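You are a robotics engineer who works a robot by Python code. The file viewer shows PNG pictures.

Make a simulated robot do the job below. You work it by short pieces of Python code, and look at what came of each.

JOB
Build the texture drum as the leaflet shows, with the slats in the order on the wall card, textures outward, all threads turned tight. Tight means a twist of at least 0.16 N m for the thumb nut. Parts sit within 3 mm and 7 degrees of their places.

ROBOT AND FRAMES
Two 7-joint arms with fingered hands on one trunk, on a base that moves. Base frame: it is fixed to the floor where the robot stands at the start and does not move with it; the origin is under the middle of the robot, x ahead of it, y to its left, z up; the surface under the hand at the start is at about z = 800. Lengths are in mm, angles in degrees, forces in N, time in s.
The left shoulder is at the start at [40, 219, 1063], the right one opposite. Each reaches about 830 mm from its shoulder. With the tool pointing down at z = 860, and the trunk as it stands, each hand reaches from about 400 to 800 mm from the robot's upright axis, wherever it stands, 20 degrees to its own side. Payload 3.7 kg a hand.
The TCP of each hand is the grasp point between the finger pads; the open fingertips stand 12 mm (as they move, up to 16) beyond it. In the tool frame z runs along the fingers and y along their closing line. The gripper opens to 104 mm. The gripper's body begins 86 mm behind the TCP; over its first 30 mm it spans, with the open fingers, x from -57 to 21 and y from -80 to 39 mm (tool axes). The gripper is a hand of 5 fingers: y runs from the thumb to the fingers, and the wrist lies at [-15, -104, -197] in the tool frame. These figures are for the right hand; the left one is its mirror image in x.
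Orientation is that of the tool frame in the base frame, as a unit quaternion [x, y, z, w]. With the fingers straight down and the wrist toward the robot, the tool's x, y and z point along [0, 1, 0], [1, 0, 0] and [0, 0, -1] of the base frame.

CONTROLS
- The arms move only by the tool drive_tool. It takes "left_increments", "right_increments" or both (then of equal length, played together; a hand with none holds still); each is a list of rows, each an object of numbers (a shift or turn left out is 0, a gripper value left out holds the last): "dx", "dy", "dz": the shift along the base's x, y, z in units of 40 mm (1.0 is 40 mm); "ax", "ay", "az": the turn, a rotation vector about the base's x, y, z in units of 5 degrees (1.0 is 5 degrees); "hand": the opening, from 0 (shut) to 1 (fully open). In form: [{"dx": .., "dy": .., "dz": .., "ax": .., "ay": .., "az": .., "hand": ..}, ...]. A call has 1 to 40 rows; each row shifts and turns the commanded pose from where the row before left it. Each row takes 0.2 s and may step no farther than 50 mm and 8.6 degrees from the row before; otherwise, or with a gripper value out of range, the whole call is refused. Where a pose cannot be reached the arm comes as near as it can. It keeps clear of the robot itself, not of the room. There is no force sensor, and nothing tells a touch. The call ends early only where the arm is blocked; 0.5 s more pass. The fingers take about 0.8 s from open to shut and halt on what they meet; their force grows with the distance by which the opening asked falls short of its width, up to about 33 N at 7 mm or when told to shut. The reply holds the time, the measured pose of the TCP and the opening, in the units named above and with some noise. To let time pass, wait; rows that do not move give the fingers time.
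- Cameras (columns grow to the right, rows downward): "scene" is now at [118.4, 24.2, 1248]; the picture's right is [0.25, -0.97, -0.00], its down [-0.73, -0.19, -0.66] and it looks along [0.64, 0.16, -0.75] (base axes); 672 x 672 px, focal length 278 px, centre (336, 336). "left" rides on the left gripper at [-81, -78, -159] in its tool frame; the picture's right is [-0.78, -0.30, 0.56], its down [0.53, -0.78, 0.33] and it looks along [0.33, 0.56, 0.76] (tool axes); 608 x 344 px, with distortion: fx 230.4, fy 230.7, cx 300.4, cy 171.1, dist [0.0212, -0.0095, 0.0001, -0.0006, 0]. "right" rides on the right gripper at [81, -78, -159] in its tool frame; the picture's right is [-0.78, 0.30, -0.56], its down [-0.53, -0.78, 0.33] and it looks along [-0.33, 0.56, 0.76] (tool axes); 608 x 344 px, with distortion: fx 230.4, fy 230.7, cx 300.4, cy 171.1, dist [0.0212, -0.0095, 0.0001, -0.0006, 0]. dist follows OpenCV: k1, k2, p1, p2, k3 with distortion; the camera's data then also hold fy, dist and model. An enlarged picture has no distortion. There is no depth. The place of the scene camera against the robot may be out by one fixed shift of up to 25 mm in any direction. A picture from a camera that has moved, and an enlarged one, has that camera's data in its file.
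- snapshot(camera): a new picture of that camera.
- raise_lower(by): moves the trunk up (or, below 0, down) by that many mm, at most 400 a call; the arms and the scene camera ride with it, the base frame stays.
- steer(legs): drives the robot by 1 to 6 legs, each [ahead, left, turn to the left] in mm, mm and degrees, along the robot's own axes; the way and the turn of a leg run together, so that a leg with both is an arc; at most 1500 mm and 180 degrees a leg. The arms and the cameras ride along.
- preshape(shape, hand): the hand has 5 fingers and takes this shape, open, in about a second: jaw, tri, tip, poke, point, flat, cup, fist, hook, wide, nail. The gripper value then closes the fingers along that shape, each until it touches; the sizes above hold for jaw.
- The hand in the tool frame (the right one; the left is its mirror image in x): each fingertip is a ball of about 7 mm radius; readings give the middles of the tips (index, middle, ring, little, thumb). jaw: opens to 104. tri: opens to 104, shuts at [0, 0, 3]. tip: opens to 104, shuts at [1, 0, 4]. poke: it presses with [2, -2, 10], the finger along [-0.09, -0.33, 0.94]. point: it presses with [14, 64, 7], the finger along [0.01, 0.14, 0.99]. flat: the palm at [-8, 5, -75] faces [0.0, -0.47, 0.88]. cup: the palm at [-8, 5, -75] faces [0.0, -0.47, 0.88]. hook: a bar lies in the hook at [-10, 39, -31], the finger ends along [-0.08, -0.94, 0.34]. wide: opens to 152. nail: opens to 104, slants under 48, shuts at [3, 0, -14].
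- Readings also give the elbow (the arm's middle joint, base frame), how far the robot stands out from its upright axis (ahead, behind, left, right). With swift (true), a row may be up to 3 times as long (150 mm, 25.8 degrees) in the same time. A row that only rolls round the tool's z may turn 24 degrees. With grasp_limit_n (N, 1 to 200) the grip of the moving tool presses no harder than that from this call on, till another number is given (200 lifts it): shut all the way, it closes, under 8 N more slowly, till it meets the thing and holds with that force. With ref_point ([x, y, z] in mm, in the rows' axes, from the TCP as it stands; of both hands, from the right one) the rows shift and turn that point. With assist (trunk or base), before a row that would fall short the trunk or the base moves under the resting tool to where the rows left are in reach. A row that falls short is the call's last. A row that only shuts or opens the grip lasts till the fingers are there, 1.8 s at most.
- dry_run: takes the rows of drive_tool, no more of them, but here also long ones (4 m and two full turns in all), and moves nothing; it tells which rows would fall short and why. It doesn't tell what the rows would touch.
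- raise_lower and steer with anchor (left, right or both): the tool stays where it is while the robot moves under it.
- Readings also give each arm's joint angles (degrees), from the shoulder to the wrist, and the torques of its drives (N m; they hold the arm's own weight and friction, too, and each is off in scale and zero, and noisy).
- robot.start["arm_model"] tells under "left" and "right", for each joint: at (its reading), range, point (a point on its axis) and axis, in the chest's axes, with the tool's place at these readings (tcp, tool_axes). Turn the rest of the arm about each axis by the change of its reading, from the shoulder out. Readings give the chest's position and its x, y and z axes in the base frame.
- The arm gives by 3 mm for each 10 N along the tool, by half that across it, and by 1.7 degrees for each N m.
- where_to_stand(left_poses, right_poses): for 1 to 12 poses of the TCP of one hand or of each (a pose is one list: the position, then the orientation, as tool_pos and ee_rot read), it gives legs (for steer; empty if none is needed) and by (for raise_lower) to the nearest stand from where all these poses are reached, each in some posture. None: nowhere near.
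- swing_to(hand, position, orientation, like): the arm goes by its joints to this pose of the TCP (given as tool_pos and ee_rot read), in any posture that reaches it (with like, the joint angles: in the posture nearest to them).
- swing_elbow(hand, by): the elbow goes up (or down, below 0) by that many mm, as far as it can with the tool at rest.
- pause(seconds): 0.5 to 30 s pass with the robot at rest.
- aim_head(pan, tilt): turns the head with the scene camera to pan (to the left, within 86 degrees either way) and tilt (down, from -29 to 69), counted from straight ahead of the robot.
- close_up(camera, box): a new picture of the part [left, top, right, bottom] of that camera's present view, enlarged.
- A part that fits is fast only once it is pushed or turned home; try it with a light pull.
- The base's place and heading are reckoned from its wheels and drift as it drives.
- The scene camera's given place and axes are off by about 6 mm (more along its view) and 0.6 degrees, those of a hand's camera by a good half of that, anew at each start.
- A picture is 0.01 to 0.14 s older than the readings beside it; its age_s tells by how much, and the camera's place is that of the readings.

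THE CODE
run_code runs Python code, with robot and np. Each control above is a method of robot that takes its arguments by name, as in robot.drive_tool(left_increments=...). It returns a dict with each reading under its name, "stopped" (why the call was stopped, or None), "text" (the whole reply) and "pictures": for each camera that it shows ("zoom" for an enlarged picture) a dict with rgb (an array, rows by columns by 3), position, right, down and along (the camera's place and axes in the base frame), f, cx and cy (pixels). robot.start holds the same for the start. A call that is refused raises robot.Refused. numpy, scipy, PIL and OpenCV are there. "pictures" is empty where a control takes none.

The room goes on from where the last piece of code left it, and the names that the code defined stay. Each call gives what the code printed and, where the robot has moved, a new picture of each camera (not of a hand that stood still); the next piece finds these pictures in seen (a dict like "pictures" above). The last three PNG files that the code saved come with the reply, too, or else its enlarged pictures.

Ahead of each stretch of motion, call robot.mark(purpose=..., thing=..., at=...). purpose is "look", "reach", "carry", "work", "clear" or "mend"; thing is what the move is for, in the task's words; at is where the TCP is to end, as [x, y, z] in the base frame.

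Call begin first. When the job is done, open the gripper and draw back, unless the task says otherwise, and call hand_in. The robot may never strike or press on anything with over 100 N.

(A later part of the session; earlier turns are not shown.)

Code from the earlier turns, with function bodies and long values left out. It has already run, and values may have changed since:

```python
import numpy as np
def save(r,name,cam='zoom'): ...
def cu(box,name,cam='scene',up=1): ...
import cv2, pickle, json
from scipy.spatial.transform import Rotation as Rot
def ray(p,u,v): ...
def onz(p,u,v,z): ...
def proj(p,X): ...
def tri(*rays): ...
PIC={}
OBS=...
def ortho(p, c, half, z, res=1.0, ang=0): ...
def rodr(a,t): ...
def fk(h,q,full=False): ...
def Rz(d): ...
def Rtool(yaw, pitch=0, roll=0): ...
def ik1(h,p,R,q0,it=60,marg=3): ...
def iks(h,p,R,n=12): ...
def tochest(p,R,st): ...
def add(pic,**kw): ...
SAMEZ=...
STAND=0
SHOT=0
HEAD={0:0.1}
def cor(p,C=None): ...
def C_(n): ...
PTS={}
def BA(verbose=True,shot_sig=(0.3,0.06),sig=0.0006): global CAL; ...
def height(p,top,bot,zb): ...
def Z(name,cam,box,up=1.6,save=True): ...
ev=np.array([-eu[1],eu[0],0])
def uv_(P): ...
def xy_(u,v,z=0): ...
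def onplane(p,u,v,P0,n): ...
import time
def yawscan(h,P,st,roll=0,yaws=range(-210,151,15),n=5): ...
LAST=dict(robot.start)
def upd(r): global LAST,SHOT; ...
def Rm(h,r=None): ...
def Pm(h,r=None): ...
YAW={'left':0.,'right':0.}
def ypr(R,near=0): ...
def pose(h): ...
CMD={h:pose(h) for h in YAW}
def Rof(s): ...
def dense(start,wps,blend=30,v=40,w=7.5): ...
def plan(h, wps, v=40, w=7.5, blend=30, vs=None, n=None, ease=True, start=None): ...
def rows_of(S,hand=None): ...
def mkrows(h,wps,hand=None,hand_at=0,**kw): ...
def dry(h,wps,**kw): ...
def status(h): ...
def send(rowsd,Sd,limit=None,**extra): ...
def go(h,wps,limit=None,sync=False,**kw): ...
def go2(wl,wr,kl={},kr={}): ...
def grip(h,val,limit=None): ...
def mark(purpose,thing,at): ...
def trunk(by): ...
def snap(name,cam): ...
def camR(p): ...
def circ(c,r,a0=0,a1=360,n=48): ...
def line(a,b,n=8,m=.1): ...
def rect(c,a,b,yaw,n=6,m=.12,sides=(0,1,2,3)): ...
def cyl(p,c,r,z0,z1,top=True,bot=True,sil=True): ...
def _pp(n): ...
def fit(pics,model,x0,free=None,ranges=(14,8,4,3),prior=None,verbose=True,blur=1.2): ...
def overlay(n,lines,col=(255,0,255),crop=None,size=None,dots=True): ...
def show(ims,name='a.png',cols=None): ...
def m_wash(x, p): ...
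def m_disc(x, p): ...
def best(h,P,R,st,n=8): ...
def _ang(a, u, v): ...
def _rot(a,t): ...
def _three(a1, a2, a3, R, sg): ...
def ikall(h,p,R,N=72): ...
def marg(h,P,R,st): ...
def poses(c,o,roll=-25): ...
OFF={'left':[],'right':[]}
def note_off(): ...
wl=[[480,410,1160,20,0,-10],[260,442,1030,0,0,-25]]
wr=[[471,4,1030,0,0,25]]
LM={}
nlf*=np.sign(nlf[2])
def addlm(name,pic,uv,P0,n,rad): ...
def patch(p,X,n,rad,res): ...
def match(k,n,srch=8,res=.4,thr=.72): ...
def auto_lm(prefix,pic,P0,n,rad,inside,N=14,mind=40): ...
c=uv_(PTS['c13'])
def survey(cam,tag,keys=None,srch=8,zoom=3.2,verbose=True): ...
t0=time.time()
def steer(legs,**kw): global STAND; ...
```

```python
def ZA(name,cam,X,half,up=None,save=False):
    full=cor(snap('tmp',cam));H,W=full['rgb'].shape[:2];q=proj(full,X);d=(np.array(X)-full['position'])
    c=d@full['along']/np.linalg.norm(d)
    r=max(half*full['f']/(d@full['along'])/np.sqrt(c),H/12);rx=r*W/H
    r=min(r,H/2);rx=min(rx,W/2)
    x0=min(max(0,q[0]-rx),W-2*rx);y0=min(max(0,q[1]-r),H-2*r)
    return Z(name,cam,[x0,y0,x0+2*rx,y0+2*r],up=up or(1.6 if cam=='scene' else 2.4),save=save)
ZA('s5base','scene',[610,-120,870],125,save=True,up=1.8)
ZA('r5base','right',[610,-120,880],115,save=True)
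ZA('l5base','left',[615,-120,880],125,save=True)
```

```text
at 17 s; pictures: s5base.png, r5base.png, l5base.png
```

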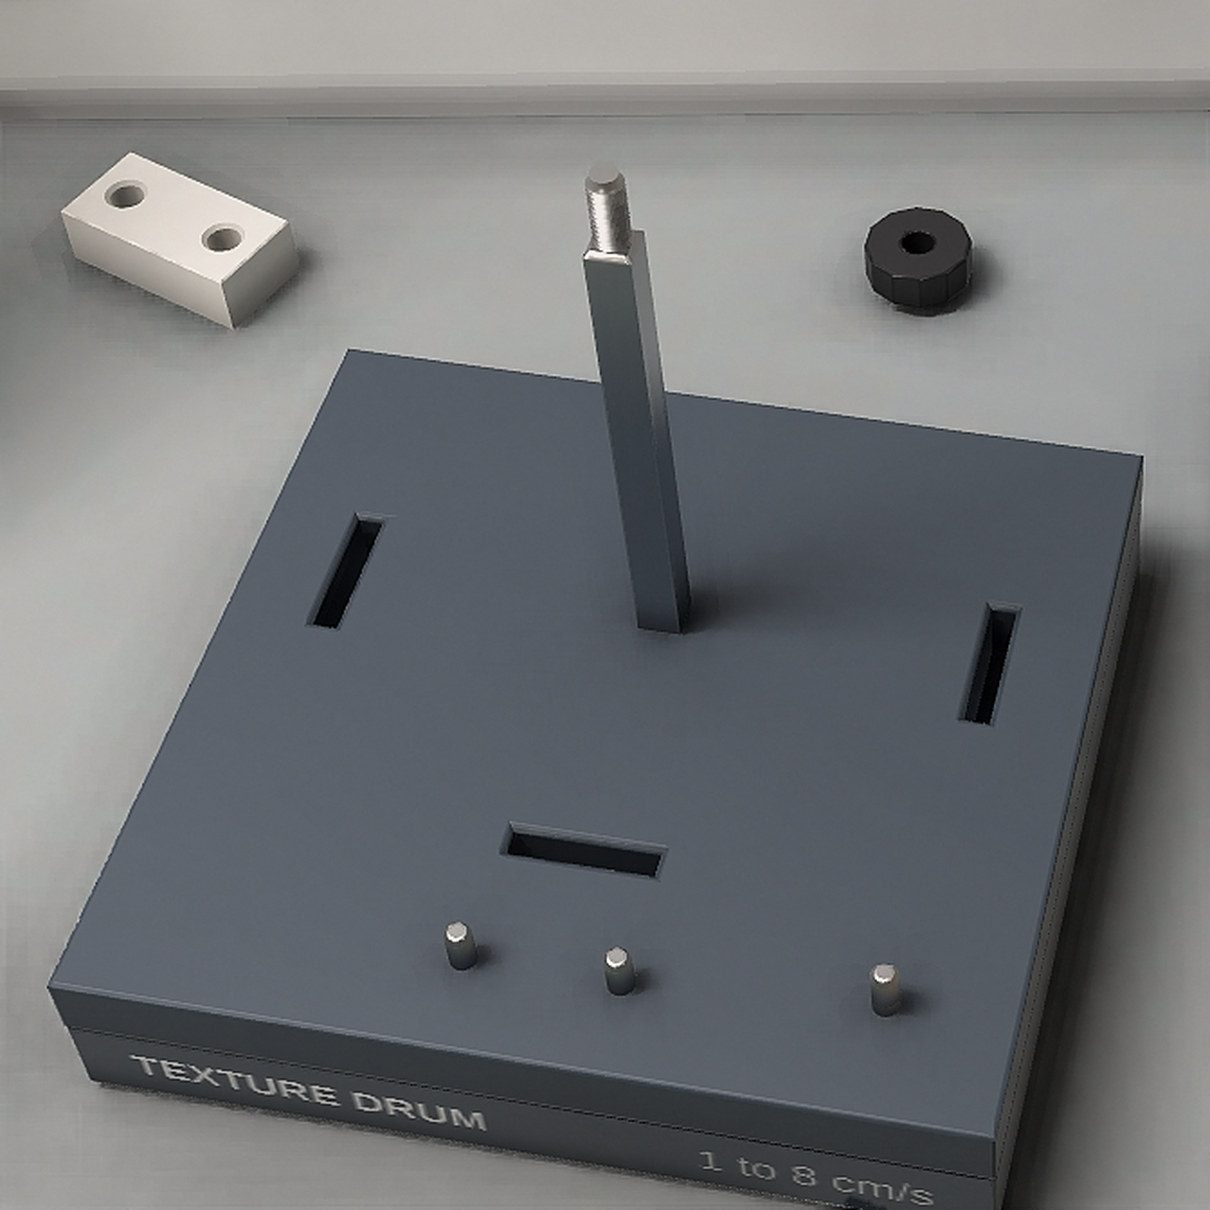

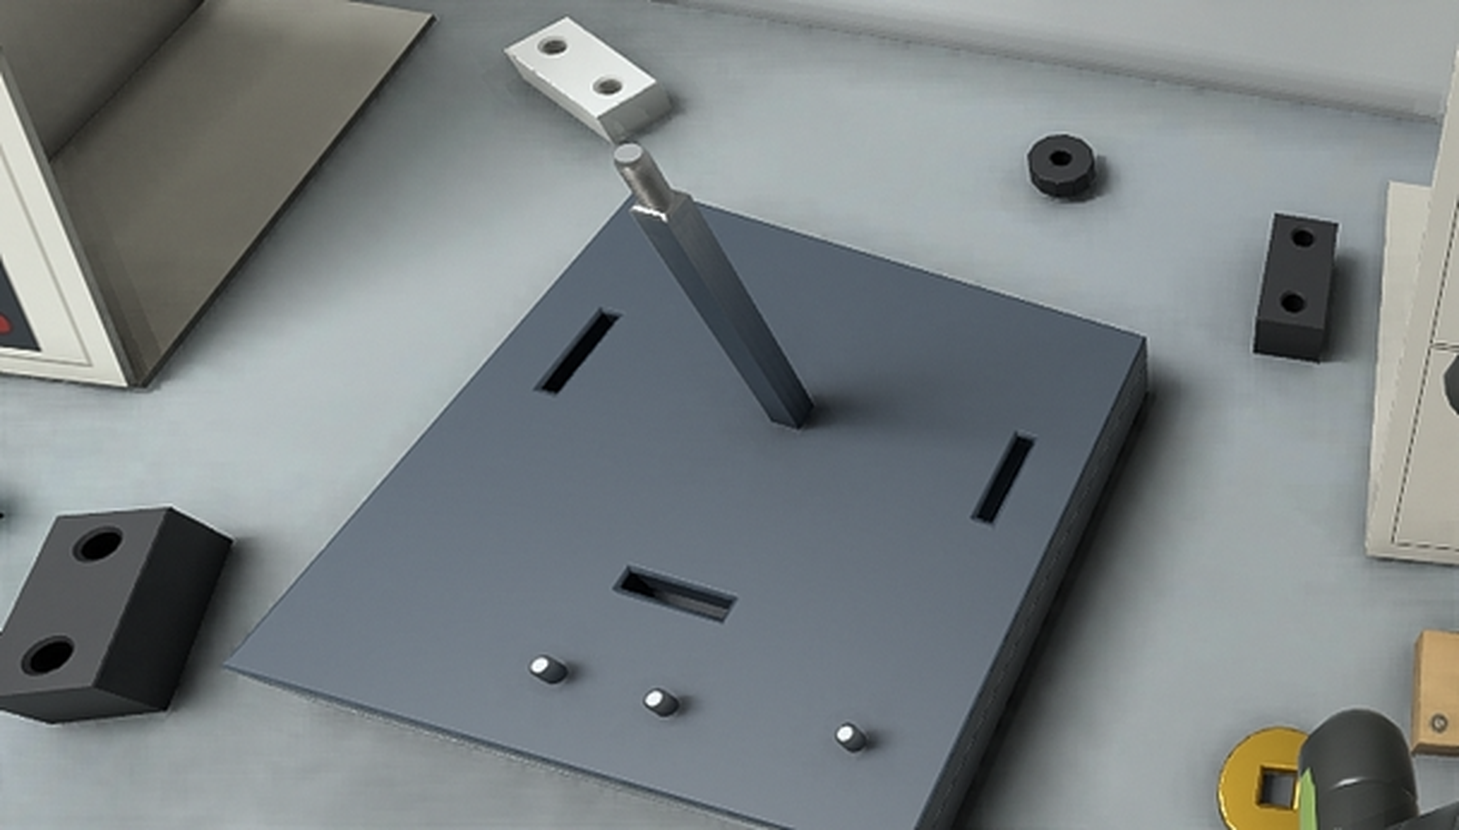

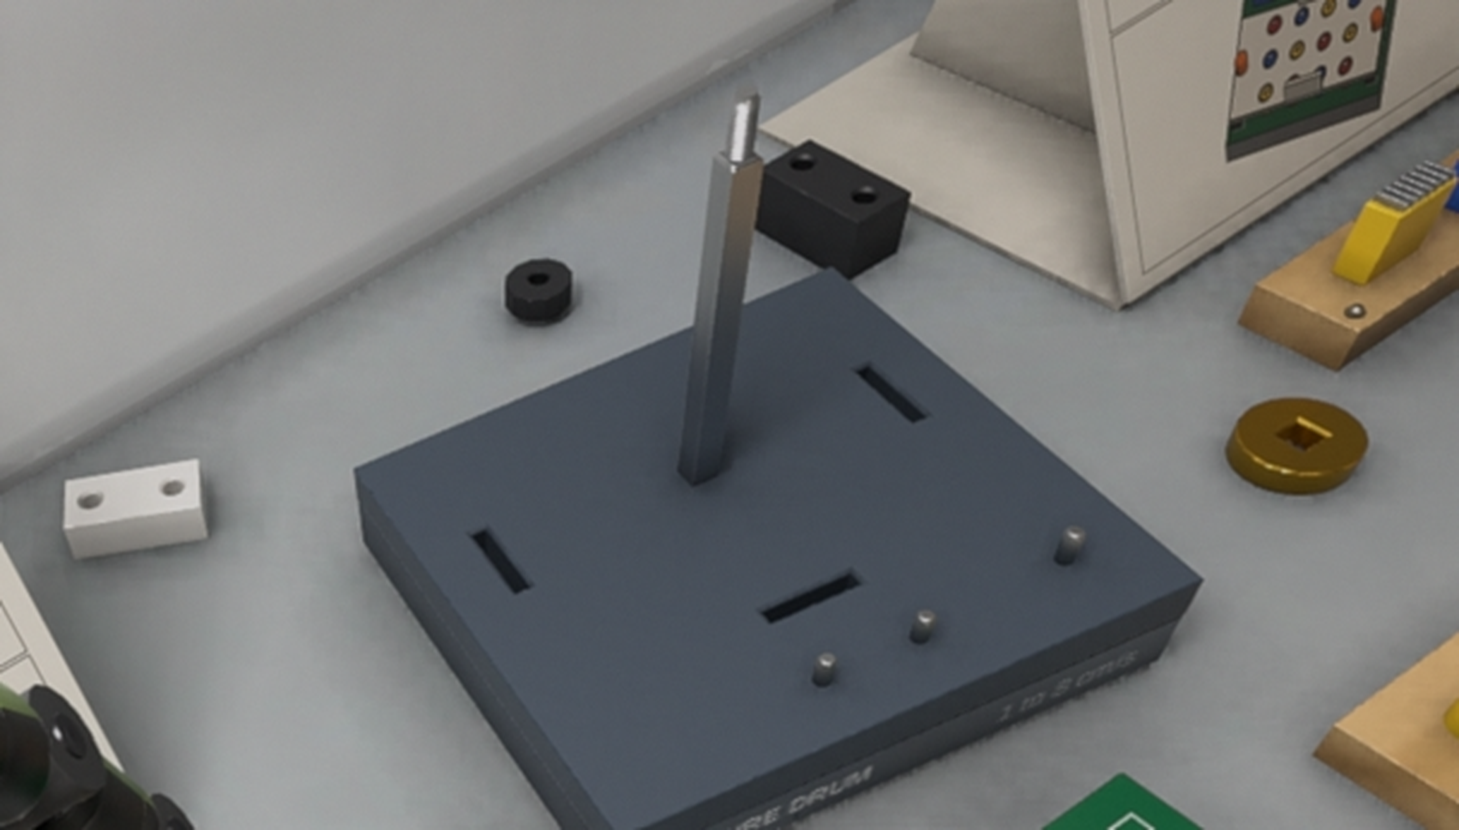

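```python
add('s5base',bBL=(349,349),bBR=(1143,456),bFL=(48,987),bFR=(996,1138),tip=(604,173),p1=(457,931),p2=(616,956),p3=(884,972),nut=(918,242),w1=(125,194),w2=(223,238),sL1=(355,512),sL3=(338,629),shFR=(684,633),shFL=(638,628))
add('r5base',bBR=(1146,337),bFL=(224,666),tip=(628,154),p1=(542,665),p2=(656,699),p3=(845,734),nut=(1061,158),w1=(552,46),w2=(607,86),sL1=(601,308),sL3=(553,394),k1=(98,543),k2=(47,655),kb1=(1303,237),kb2=(1293,301),scr=(1439,722),shFR=(798,430))
add('l5base',bBL=(354,469),bBR=(831,267),bFR=(1203,579),tip=(747,93),p1=(826,660),p2=(926,617),p3=(1075,533),nut=(539,279),w1=(90,499),w2=(173,487),kb1=(803,161),kb2=(864,195),scr=(1355,311),br=(1305,433),shFL=(696,486))
SAMEZ['basetop']+=['shFR','shFL']
ZA('ref_v','scene',xy_(660,-600,930),130,up=1)
BA(verbose=False)
for k in['bBL','bBR','bFL','bFR','bFLb','tip','shFR','shFL','p1','p2','p3','nut','br','sL1','sL3']:print(k,PTS[k])
def m_base(x,p): # cx,cy,z,yaw,front,back,halfw,slotY,slotX,sa,sb,winX,hsq,Hs
    M=Rz(x[3]);c=np.array(x[:3]);T=lambda a,b,z=0:c+M@np.array([a,b,z])
    L=rect(T((x[5]-x[4])/2,0),x[4]+x[5],2*x[6],x[3],n=25,m=.05)
    for s in(1,-1):L+=rect(T(x[8],s*x[7]),x[9],x[10],x[3])
    L+=rect(T(-x[11],0),x[10],x[9],x[3])
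    d=M.T@(p['position']-c);cs=np.array([(1,1),(1,-1),(-1,1),(-1,-1)])*x[12];t=cs@np.array([-d[1],d[0]])
    for i in(t.argmin(),t.argmax()):L.append(line(T(*cs[i],5),T(*cs[i],x[13]),25,.03))
    return L
xb=np.r_[PTS['tip'][:2],PTS['bFL'][2],4.1,131,57,99.5,77,0,35,8,70,5,118]
xb=fit(['s5base','r5base','l5base','r0base','s0base'],m_base,xb,free=range(13),ranges=(10,6,3))
ZA('s5w','scene',[584,-325,808],40,save=False);ZA('s5sp','scene',[574,-452,825],40)
ZA('l5w','left',[584,-325,808],30);ZA('l5sp','left',[574,-452,825],30)
show([overlay(n,m_base(xb,C_(n)),crop=10,size=700) for n in['s5base','r5base']],'a.png')
show([PIC['s5w']['rgb']],'b.png')
```

```text
scene [ 0.17  0.94  1.89  0.19 -0.21 -0.15]
left [ 1.92  2.26 -1.9   0.2  -0.37  0.11]
right [ 2.26 -0.13  5.54  0.12 -0.16 -0.11]
shift [ -3.07  -3.75 -18.3 ]
sd [2.91 2.91 4.62 0.07 0.06 0.07 0.74 0.95 0.88 0.06 0.07 0.07 0.85 1.02 1.   0.08 0.07 0.07 3.85 3.06 4.06]
st {0: array([ 2.47, -1.77,  0.03])} cost 190.11636347005415 m-n 406
  out r5base p3 3.4
  out r5base sL3 3.9
  out s0base p3 4.0
bBL [696.18 -17.77 838.78]
bBR [ 711.21 -216.77  838.76]
bFL [507.72 -31.86 838.63]
bFR [ 522.53 -230.9   838.73]
bFLb [507.48 -32.25 802.59]
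tip [ 634.15 -122.36  973.47]
shFR [ 629.98 -127.57  838.86]
shFL [ 629.17 -118.66  838.92]
p1 [ 535.42 -112.56  848.75]
p2 [ 537.89 -146.55  848.81]
p3 [ 547.28 -201.12  849.28]
nut [ 795.07 -135.68  813.88]
br [ 583.16 -324.9   809.16]
sL1 [645.94 -41.28 838.84]
sL3 [611.6  -51.69 838.99]
fit [ 634.48 -122.31  838.47    4.13  132.6    57.89   99.83   75.92   -0.53   32.77    5.89   67.55    4.89  118.  ] n 902 med 0.46 in 0.91
at 17 s; pictures: a.png, b.png
```

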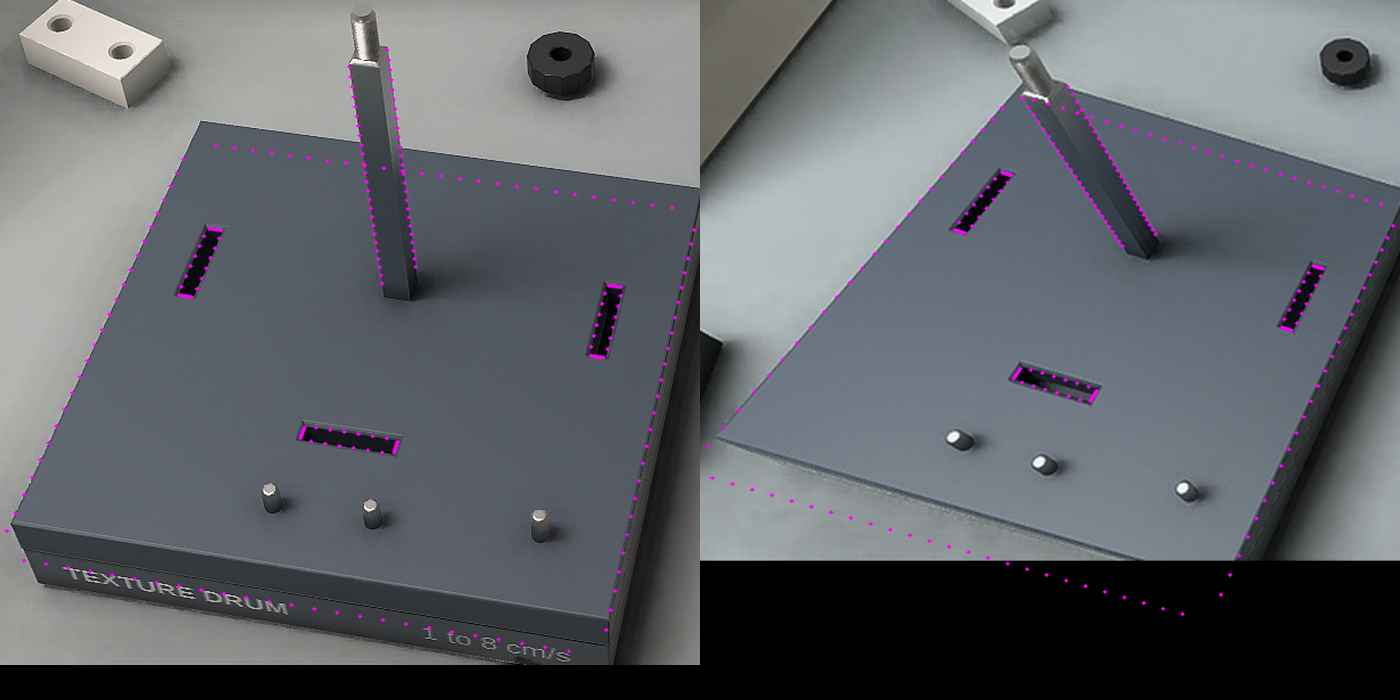

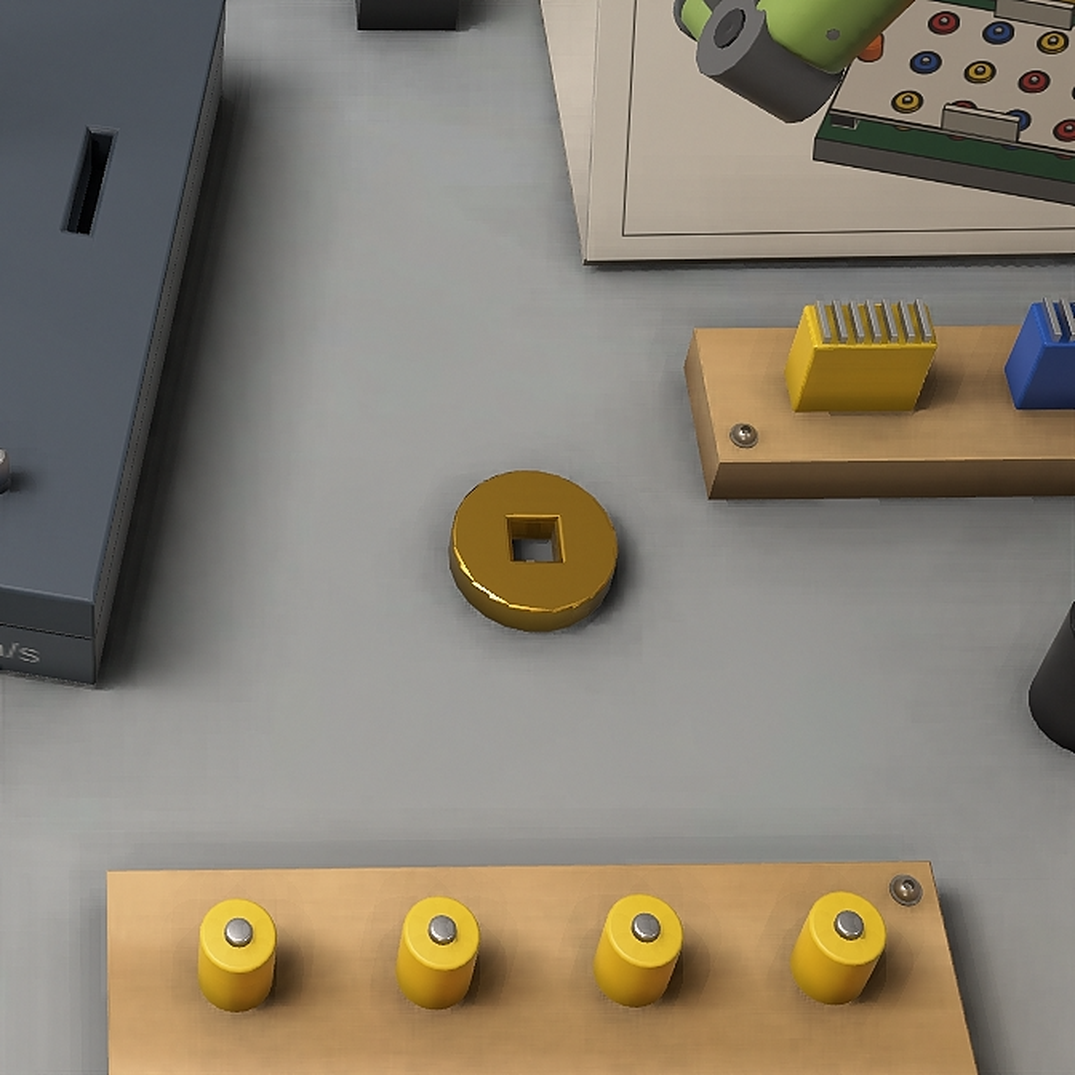

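```python
xb=fit(['s5base','r5base','l5base','r0base','s0base'],m_base,np.r_[xb[:4],119,70,xb[6:]],free=range(13),ranges=(10,6,3))
xw=fit(['s5w','l5w','s0r','r0base'],m_wash,[583.2,-324.9,809.2,19.3,7.5,12.5,15],ranges=(6,4,3))
p=C_('s0r');q=[onz(p,*uv,837) for uv in[(899,399),(964,431),(944,454),(881,424)]];print(np.array(q),np.degrees(np.arctan2(*(q[0]-q[3])[[1,0]])),np.degrees(np.arctan2(*(q[1]-q[2])[[1,0]])))
c=np.mean(q,0)
xs=fit(['s5sp','s0r','l5sp'],m_wash,[c[0],c[1],837,11.8,36,12.5,np.degrees(np.arctan2(*(q[0]-q[3])[[1,0]]))],ranges=(10,6,4,3))
def tipsW(h): return Pm(h)+np.array(LAST[h+'_fingertips'])@Rm(h).T
T=tipsW('right')
ZA('s5f','scene',Pm('right')+[0,-15,30],60);ZA('r5f','right',Pm('right'),50)
show([overlay(n,m_wash(x,C_(n)),crop=20,size=480) for n,x in[('s5w',xw),('l5w',xw),('s5sp',xs)]],'a.png')
show([overlay('s5f',list(T))],'b.png');show([overlay('r5f',list(T))],'c.png')
```

```text
fit [ 634.49 -122.3   838.43    4.2   119.54   70.05   99.89   75.91   -0.5    32.78    5.88   67.49    4.9   118.  ] n 1098 med 0.45 in 0.93
fit [ 583.26 -324.48  808.82   19.26    7.09   11.85   15.75] n 349 med 0.64 in 0.83
[[ 584.   -453.89  837.  ]
 [ 576.4  -464.07  837.  ]
 [ 567.15 -456.15  837.  ]
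 [ 573.96 -446.13  837.  ]] -37.68953789959056 -40.54947287934304
fit [ 576.29 -455.03  836.3    11.84   37.16   10.59  -42.22] n 324 med 0.51 in 0.93
at 17 s; pictures: a.png, b.png, c.png
```

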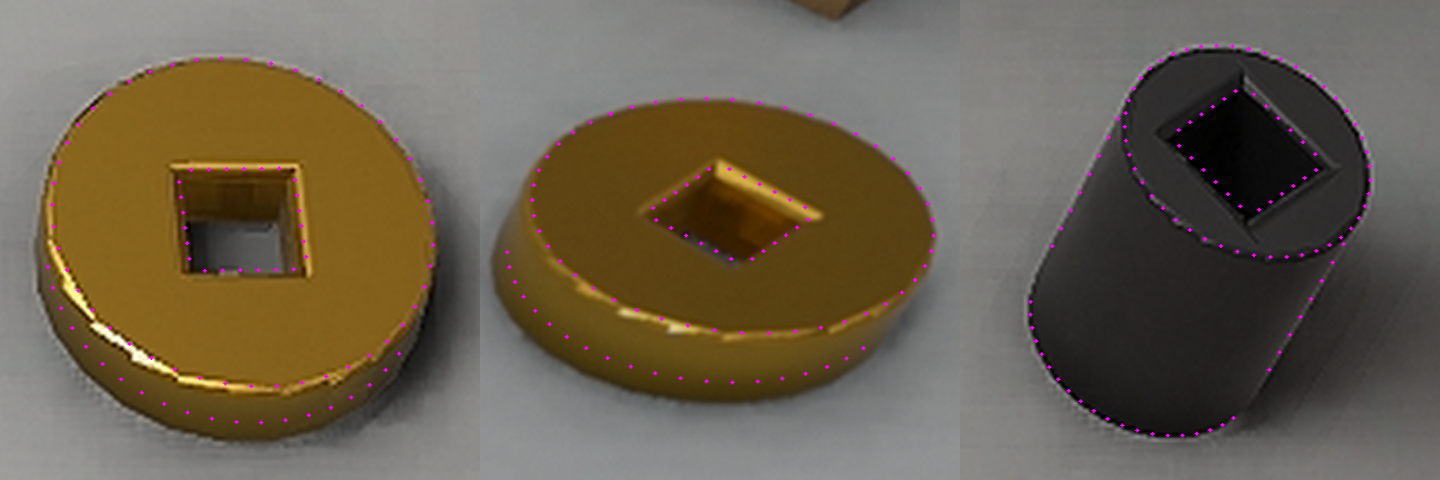

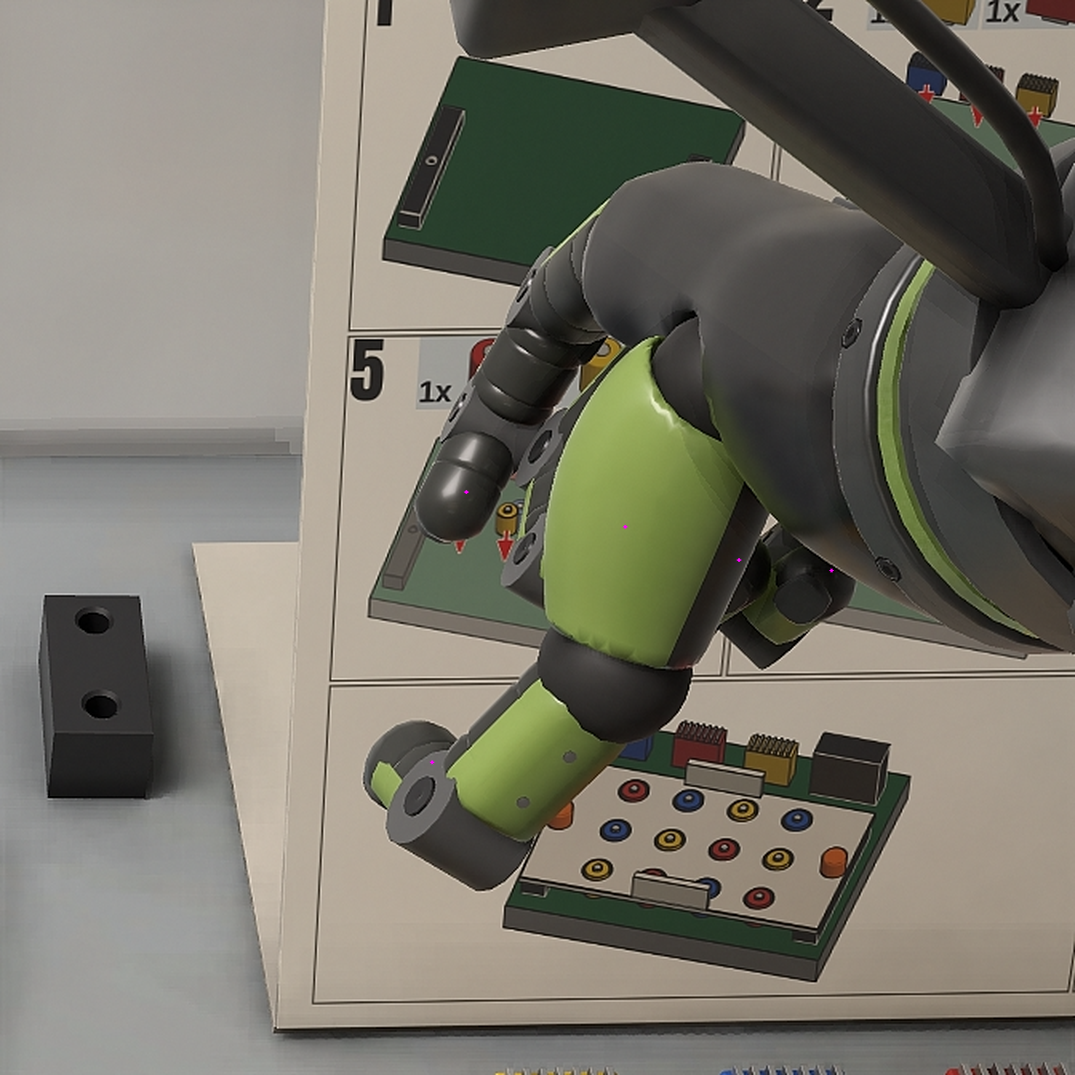

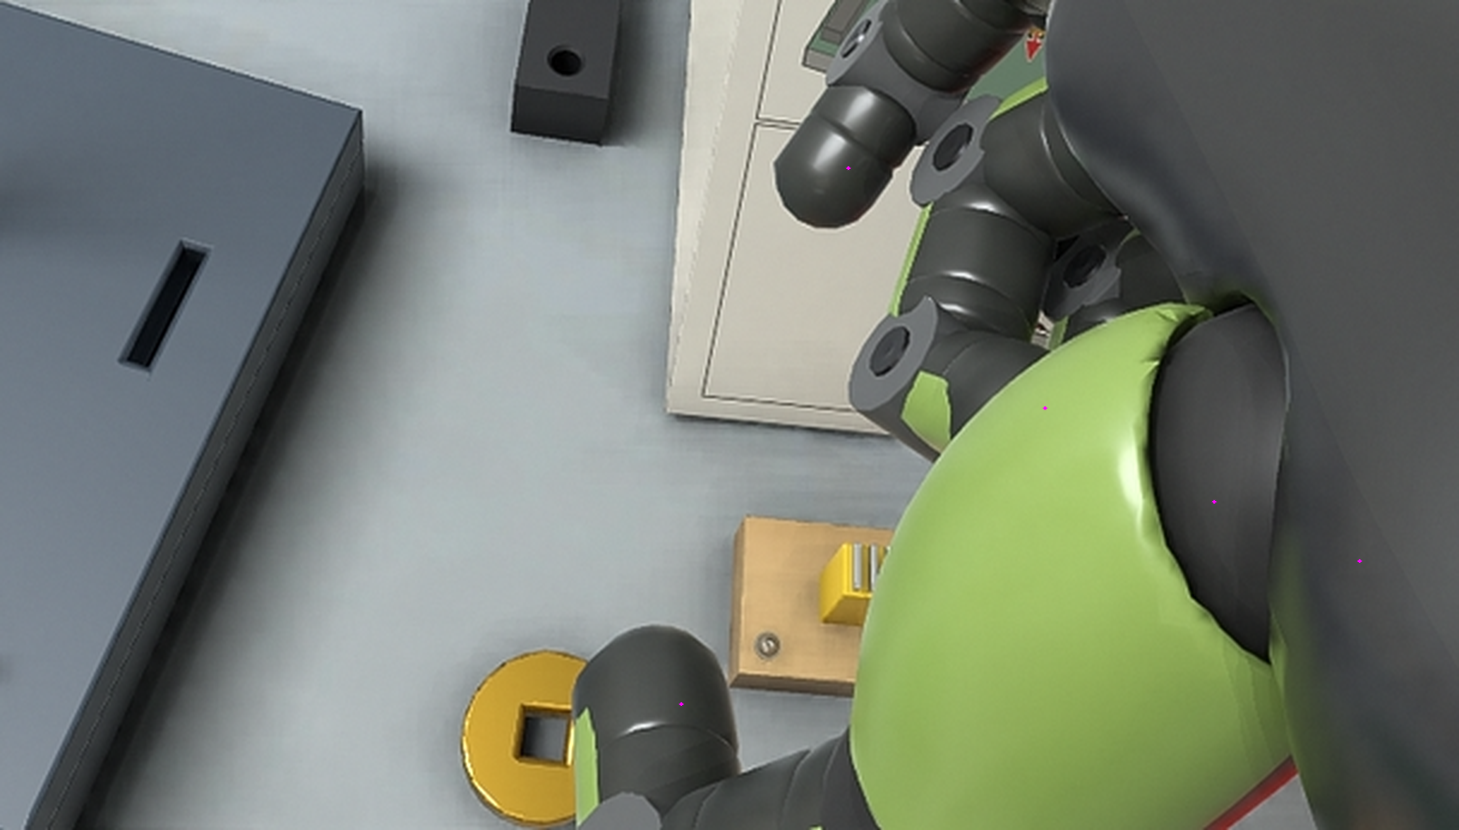

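```python
CO={'left':np.array([-81.2,-78.3,-158.7]),'right':np.array([81.2,-78.3,-158.7])}
def CRm(h): return Rot.from_matrix(np.array([o[1] for o in OFF[h]])).mean().as_matrix()
Mx=np.diag([-1.,1,1])
def setCR():
    global CR
    a=CRm('right');b=Mx@CRm('left')@Mx
    m=Rot.from_matrix(np.array([a,b])).mean().as_matrix();print('rot diff',np.degrees(Rot.from_matrix(a@b.T).magnitude()))
    CR={'right':m,'left':Mx@m@Mx}
setCR();print(CR['right'].T)
def toolof(p):
    h=p['cam'];R=camR(p)@CR[h].T;return np.array(p['position'])-R@CO[h],R
def true(h):
    t,R=toolof(snap('tmp',h));return np.r_[t,ypr(R,YAW[h])]
print(true('right'),pose('right'),true('left'),pose('left'))
t,R=toolof(PIC['r5f'])
for nm,a,b in[('midPIP',(543,443),(955,147)),('midDIP',(527,552),(889,350)),('idxDIP',(456,408),(857,38)),('idxtip',(455,503),(826,178)),('thtip',(412,768),(652,700))]:
    X,e=tri(ray(C_('s5f'),*a),ray(C_('r5f'),*b));print(nm,R.T@(X-t),np.round(e,1))
for nm,a,x in[('thIP',(420,796),9),('thMCP',(615,685),0),('idxPIP',(523,293),11),('litDIPlow',(765,667),-45),('littip',(818,575),-37)]:
    print(nm,R.T@(onplane(C_('s5f'),*a,t+R@[x,0,0],R[:,0])-t))
print(LAST['right_fingertips'])
Z('s5fl','scene',[0,270,130,400],up=1.6)
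```

```text
rot diff 0.15006962211830688
[[-0.78  0.3  -0.56]
 [-0.53 -0.78  0.33]
 [-0.33  0.56  0.76]]
[ 581.68 -331.02 1034.17    0.03   -0.07   24.83] [ 581.8  -332.9  1033.7     0.25   -0.03   24.91] [ 369.51  102.57 1030.55    0.05    0.    -25.1 ] [ 370.2   103.5  1030.3     0.08   -0.02  -25.15]
midPIP [ -4.93  32.52 -28.16] [0.2 0.2]
midDIP [ -5.08   4.51 -26.66] [0.4 0.4]
idxDIP [  5.16  49.87 -13.63] [0.1 0.1]
idxtip [-0.69 32.85 -7.38] [0.3 0.3]
thtip [ -0.72 -35.67  -7.21] [0. 0.]
thIP [  9.   -64.71 -29.07]
thMCP [  0.   -63.   -64.35]
idxPIP [ 11.    48.01 -42.6 ]
litDIPlow [-45.    -8.24 -39.64]
littip [-37.   -10.86 -62.05]
[[0.2, 34.2, -9.5], [-8.7, -4.2, -46.9], [-25.6, -7.1, -54.1], [-37.1, -8.9, -62.2], [-0.4, -35.6, -9.9]]
at 17 s; pictures: s5fl.png
```

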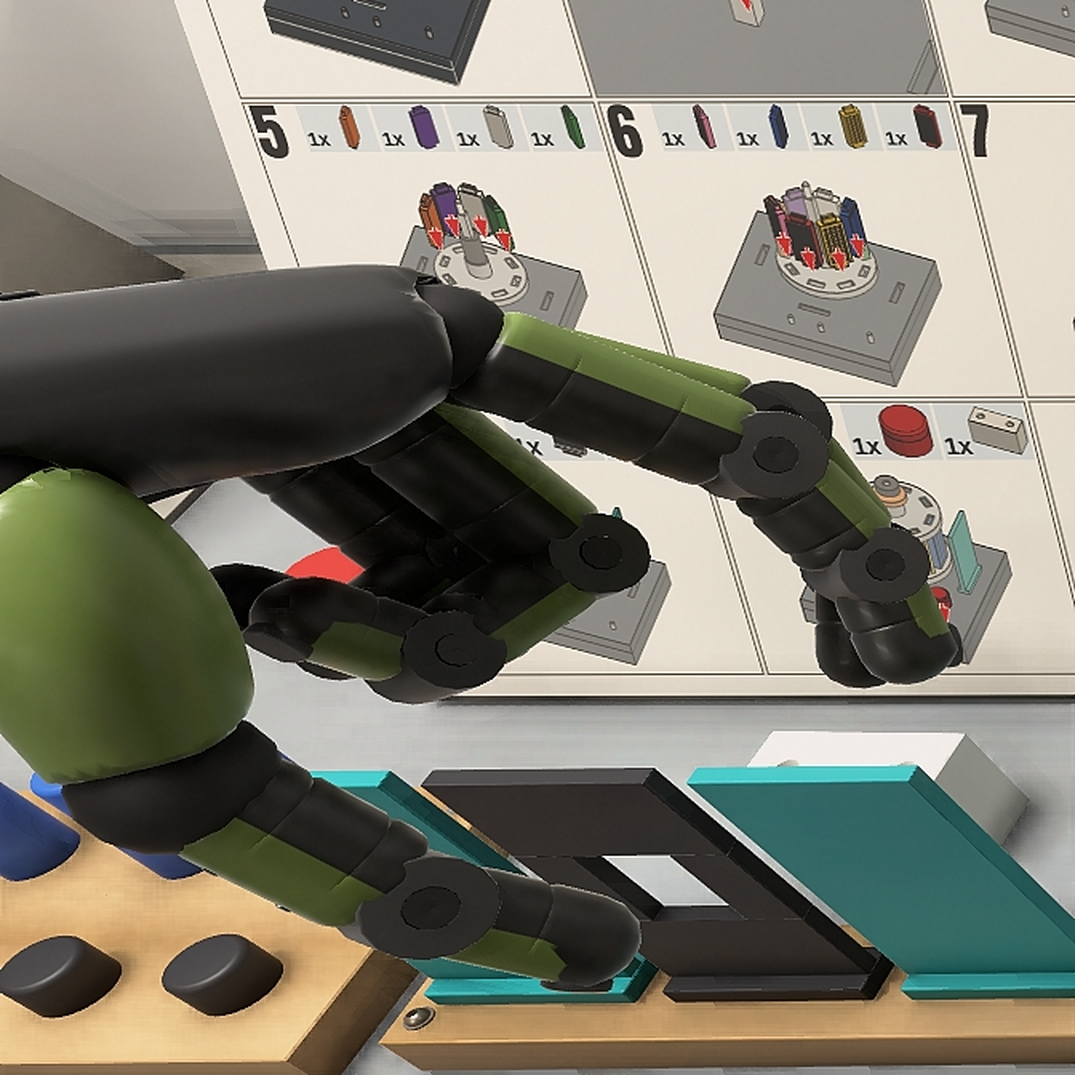

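```python
t,R=toolof(snap('tmp','left'))
for nm,a,x in[('idxMCP',(455,340),-3),('idxPIP',(773,453),-13),('idxDIP',(886,564),-15),('idxtip',(905,640),-9.7),('ringPIP',(600,551),23),('ringDIP',(453,650),20),('ringtip',(290,615),25),('thIP',(430,907),-9),('thMCP',(165,785),0),('thtip',(590,935),0),('palm',(380,445),-8),('palm2',(150,495),-10)]:
    print(nm,R.T@(onplane(C_('s5fl'),*a,t+R@[x,0,0],R[:,0])-t))
print(LAST['left_fingertips'])
ZT=799.5
p=C_('s5w');w=uv_(np.r_[xw[:2],0])
print('rack',uv_(onz(p,708,498,ZT))-w,height(p,(720,462),(708,498),ZT)[1],'conn',uv_(onz(p,792,411,815))-w,'pegrack',uv_(onz(p,108,871,815))-w,'base',uv_(PTS['bFR'])-w)
xw=fit(['s5w','l5w','s0r','r0base'],m_wash,np.r_[xw[:4],9.6,13,15.5],ranges=(4,3))
```

```text
idxMCP [ -3.    31.08 -77.18]
idxPIP [-13.    43.52 -36.24]
idxDIP [-15.    39.11 -11.22]
idxtip [-9.7  32.19  1.49]
ringPIP [ 23.    25.05 -35.88]
ringDIP [ 20.    -2.13 -39.23]
ringtip [ 25.    -9.52 -57.35]
thIP [ -9.   -42.6  -18.56]
thMCP [  0.   -44.14 -53.19]
thtip [  0.   -32.78   2.86]
palm [ -8.     9.84 -72.29]
palm2 [-10.   -14.34 -85.  ]
[[-9.7, 33.1, 3.7], [9.1, 33.3, 4.9], [25.0, -7.2, -55.5], [36.4, -7.9, -62.3], [0.2, -34.0, 3.2]]
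rack [ 16.78 -45.72 799.5 ] 815.807193329434 conn [ 31.96 -66.31 815.  ] pegrack [-86.81 103.36 815.  ] base [-34.25 106.17 838.73]
Traceback (most recent call last):
  File "code30", line 8, in <module>
    xw=fit(['s5w','l5w','s0r','r0base'],m_wash,np.r_[xw[:4],9.6,13,15.5],ranges=(4,3))
  File "code18", line 43, in fit
    s=least_squares(res,x[free],loss='cauchy',f_scale=max(1,rg/4));x[free]=s.x
  File "code18", line 40, in res
    r=[(((proj(p,np.vstack(model(z,p)))-t[0])*t[1]).sum(1))[t[2]] for p,t in zip(P,T)]
          ~~~~~~~~~~~~~~~~~~~~~~~~~~~~~^~~~~
ValueError: operands could not be broadcast together with shapes (108,2) (92,2)
at 17 s; pictures: none, as the robot has not moved
```

```python
def m_wash(x,p): return cyl(p,x[:2],x[3],x[2]-x[4],x[2],sil=False)+rect([x[0],x[1],x[2]],x[5],x[5],x[6])
def m_tube(x,p): return cyl(p,x[:2],x[3],x[2]-x[4],x[2],sil=True)+rect([x[0],x[1],x[2]],x[5],x[5],x[6])
print('conn h',height(C_('s5w'),(805,347),(792,411),815.8)[1])
def status(h):
    t=true(h);print(h,'true',t,'err',t-CMD[h],'w',LAST[h+'_width'],'q',np.round(LAST[h+'_joint angles']),'elb',np.round(LAST[h+'_elbow']),'t',LAST['t'])
for h in CMD:CMD[h]=true(h)
def tcp_for(P,ypr_,off): return np.r_[np.array(P,float)-Rtool(*ypr_)@np.array(off,float),ypr_]
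g=tcp_for([xw[0],xw[1],ZT+8.2],(78,0,25),(0,-.7,-9));print(g)
up=lambda s,dz:np.array(s,float)+[0,0,dz,0,0,0]
wr=[up(g,110),up(g,28)]
dry('right',wr+[g,up(g,120),[634,-122,1000,-23.5,0,25],[634,-122,840,-23.5,0,25]],blend=5)
```

```text
conn h 841.8503123028711
[ 579.68 -323.01  799.54   78.      0.     25.  ]
36 rows: right hand would fall short: row 11 (row 11: joint 3, 5 at its end (1 is at the shoulder); short by 9.0 mm and 6.0 degrees; another posture of the arm reaches the last pose; with assist the robot looks for a place from which the rows are in reach)
right fingertips at the last pose, as now bent (base frame): [[663.0, -141.0, 847.0], [619.0, -148.0, 878.0], [609.0, -163.0, 878.0], [602.0, -175.0, 880.0], [600.0, -114.0, 848.0]]
at 17 s; pictures: scene
```

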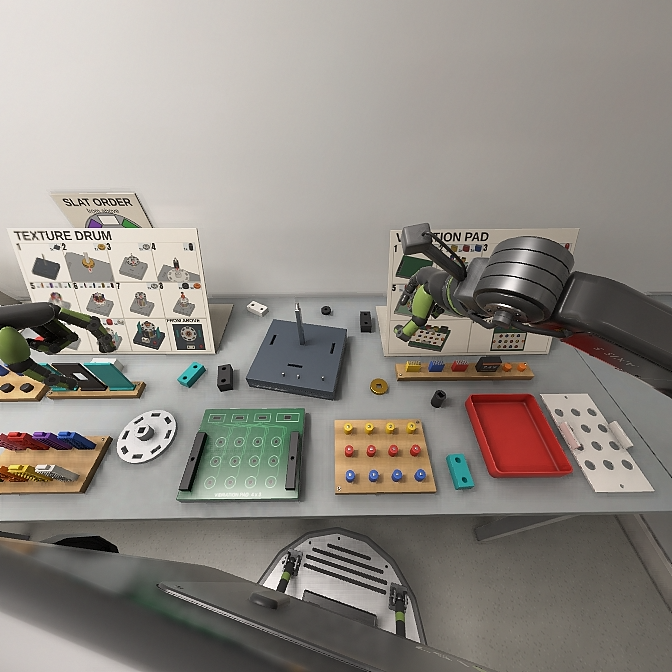

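```python
def ST(zc=None):
    c=LAST['chest position'];return (c[0],c[1],LAST['robot x, y, heading'][2],zc or c[2])
def branch(h,s,st=None):
    Q,M,E,d=ikall(h,*tochest(s[:3],Rof(s),st or ST()));out=[]
    for sg in(1,-1):
        k=(Q[:,5]*sg>0)&(Q[:,1]<150)&(np.abs(Q[:,2])<147)&(E[:,1]*(1 if h=='left' else -1)>120) if len(M) else np.zeros(0,bool)
        if k.any():i=np.argmax(np.where(k,M,-9));out.append(f'm{M[i]:3.0f} {np.round(Q[i]).astype(int)}')
        else:out.append('none')
    return f'd{d:4.0f} '+' | '.join(out)
for y in range(-80,101,20):print(y,branch('right',np.r_[g[:3],y,0,25]))
for y in range(-80,61,20):print(y,branch('right',np.r_[634,-122,840,y,0,25]))
```

```text
-80 d 502 m 15 [  75   -8 -118   77 -125   98    4] | m  8 [  22  -15  -47   77  -38 -107  127]
-60 d 461 m 22 [  75    1 -118   90 -140   93   -7] | m 17 [ 20  -5 -52  90 -30 -98 114]
-40 d 429 m 17 [  82    5 -127   98 -147   78  -12] | m 28 [ 20   5 -53  98 -20 -87 100]
-20 d 414 m  8 [  91    6 -139  102 -156   59  -14] | m 42 [  61   23 -101  102   13  -71  129]
0 d 419 m  2 [  59   29  -96  101 -162   52  -75] | m 43 [ 42  28 -74 101  17 -56  86]
20 d 442 m 24 [  45   30  -73   95 -140   43 -126] | m 49 [ 41  29 -67  95  40 -46  50]
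40 d 478 m 13 [  20   -9   -7   85 -148   83  159] | m 53 [ 60  30 -89  85  79 -32  18]
60 d 522 m 30 [  78   20 -117   70  -38   31  142] | m 47 [ 63  24 -90  70 110 -43 -24]
80 d 566 m 37 [ 66  14 -91  52 -58  61 130] | m 37 [ 66  14 -91  52 122 -61 -50]
100 d 605 m 21 [ 67  -2 -90  24 -58  83 106] | m 21 [ 67  -2 -90  24 122 -83 -74]
-80 d 664 none | none
-60 d 617 none | none
-40 d 576 none | none
-20 d 548 none | none
0 d 539 m 15 [  68   -8  -97   64 -148   51  -78] | m 15 [ 63  -8 -89  64  27 -54  96]
20 d 550 m 18 [  65   -5  -89   59 -132   39 -115] | m 18 [ 65  -5 -89  59  48 -39  65]
40 d 579 m  6 [  69   -9  -92   45  -89   34 -166] | m 14 [ 67  -9 -88  45  86 -36  14]
60 d 621 none | none
at 17 s; pictures: none, as the robot has not moved
```

```python
g=tcp_for([xw[0],xw[1],ZT+8.2],(22,0,25),(0,-.5,3.5));print(g)
wr=[up(g,120),up(g,22)]
r=dry('right',wr+[g,up(g,120),[634,-122,1000,10.5,0,25],[634,-122,848,10.5,0,25]],blend=5)
if 'every row' in r['text']:
    mark('reach','brass washer',g)
    upd(robot.preshape(shape='tip',hand='right'))
    go('right',[up(g,22)],hand=0.55);note_off();print(LAST['right_fingertips'])
    T=tipsW('right')
    ZA('r6w','right',[xw[0],xw[1],815],45);ZA('l6w','left',[xw[0],xw[1],825],60);ZA('s6w','scene',[xw[0],xw[1],825],60)
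    show([overlay('r6w',m_wash(xw,C_('r6w')))],'a.png');show([PIC['l6w']['rgb']],'b.png');show([PIC['s6w']['rgb']],'c.png')
```

```text
[ 584.28 -325.66  810.87   22.      0.     25.  ]
20 rows: every row is in reach
right fingertips at the last pose, as now bent (base frame): [[668.0, -121.0, 855.0], [636.0, -152.0, 886.0], [636.0, -170.0, 886.0], [636.0, -184.0, 888.0], [601.0, -134.0, 856.0]]
right true [ 582.87 -326.68  832.65   21.94    0.08   25.11] err [-1.4  -1.01 -0.22 -0.06  0.08  0.11] w 56.0 q [  57.   33.  -83.   98. -134.   40. -120.] elb [ 383. -714. 1052.] t 19.7
[[0.1, 34.3, 3.5], [-8.7, -4.2, -46.9], [-25.6, -7.1, -54.1], [-35.8, -8.4, -61.8], [-0.2, -35.7, 2.6]]
at 20 s; pictures: scene, right, a.png, b.png, c.png
```

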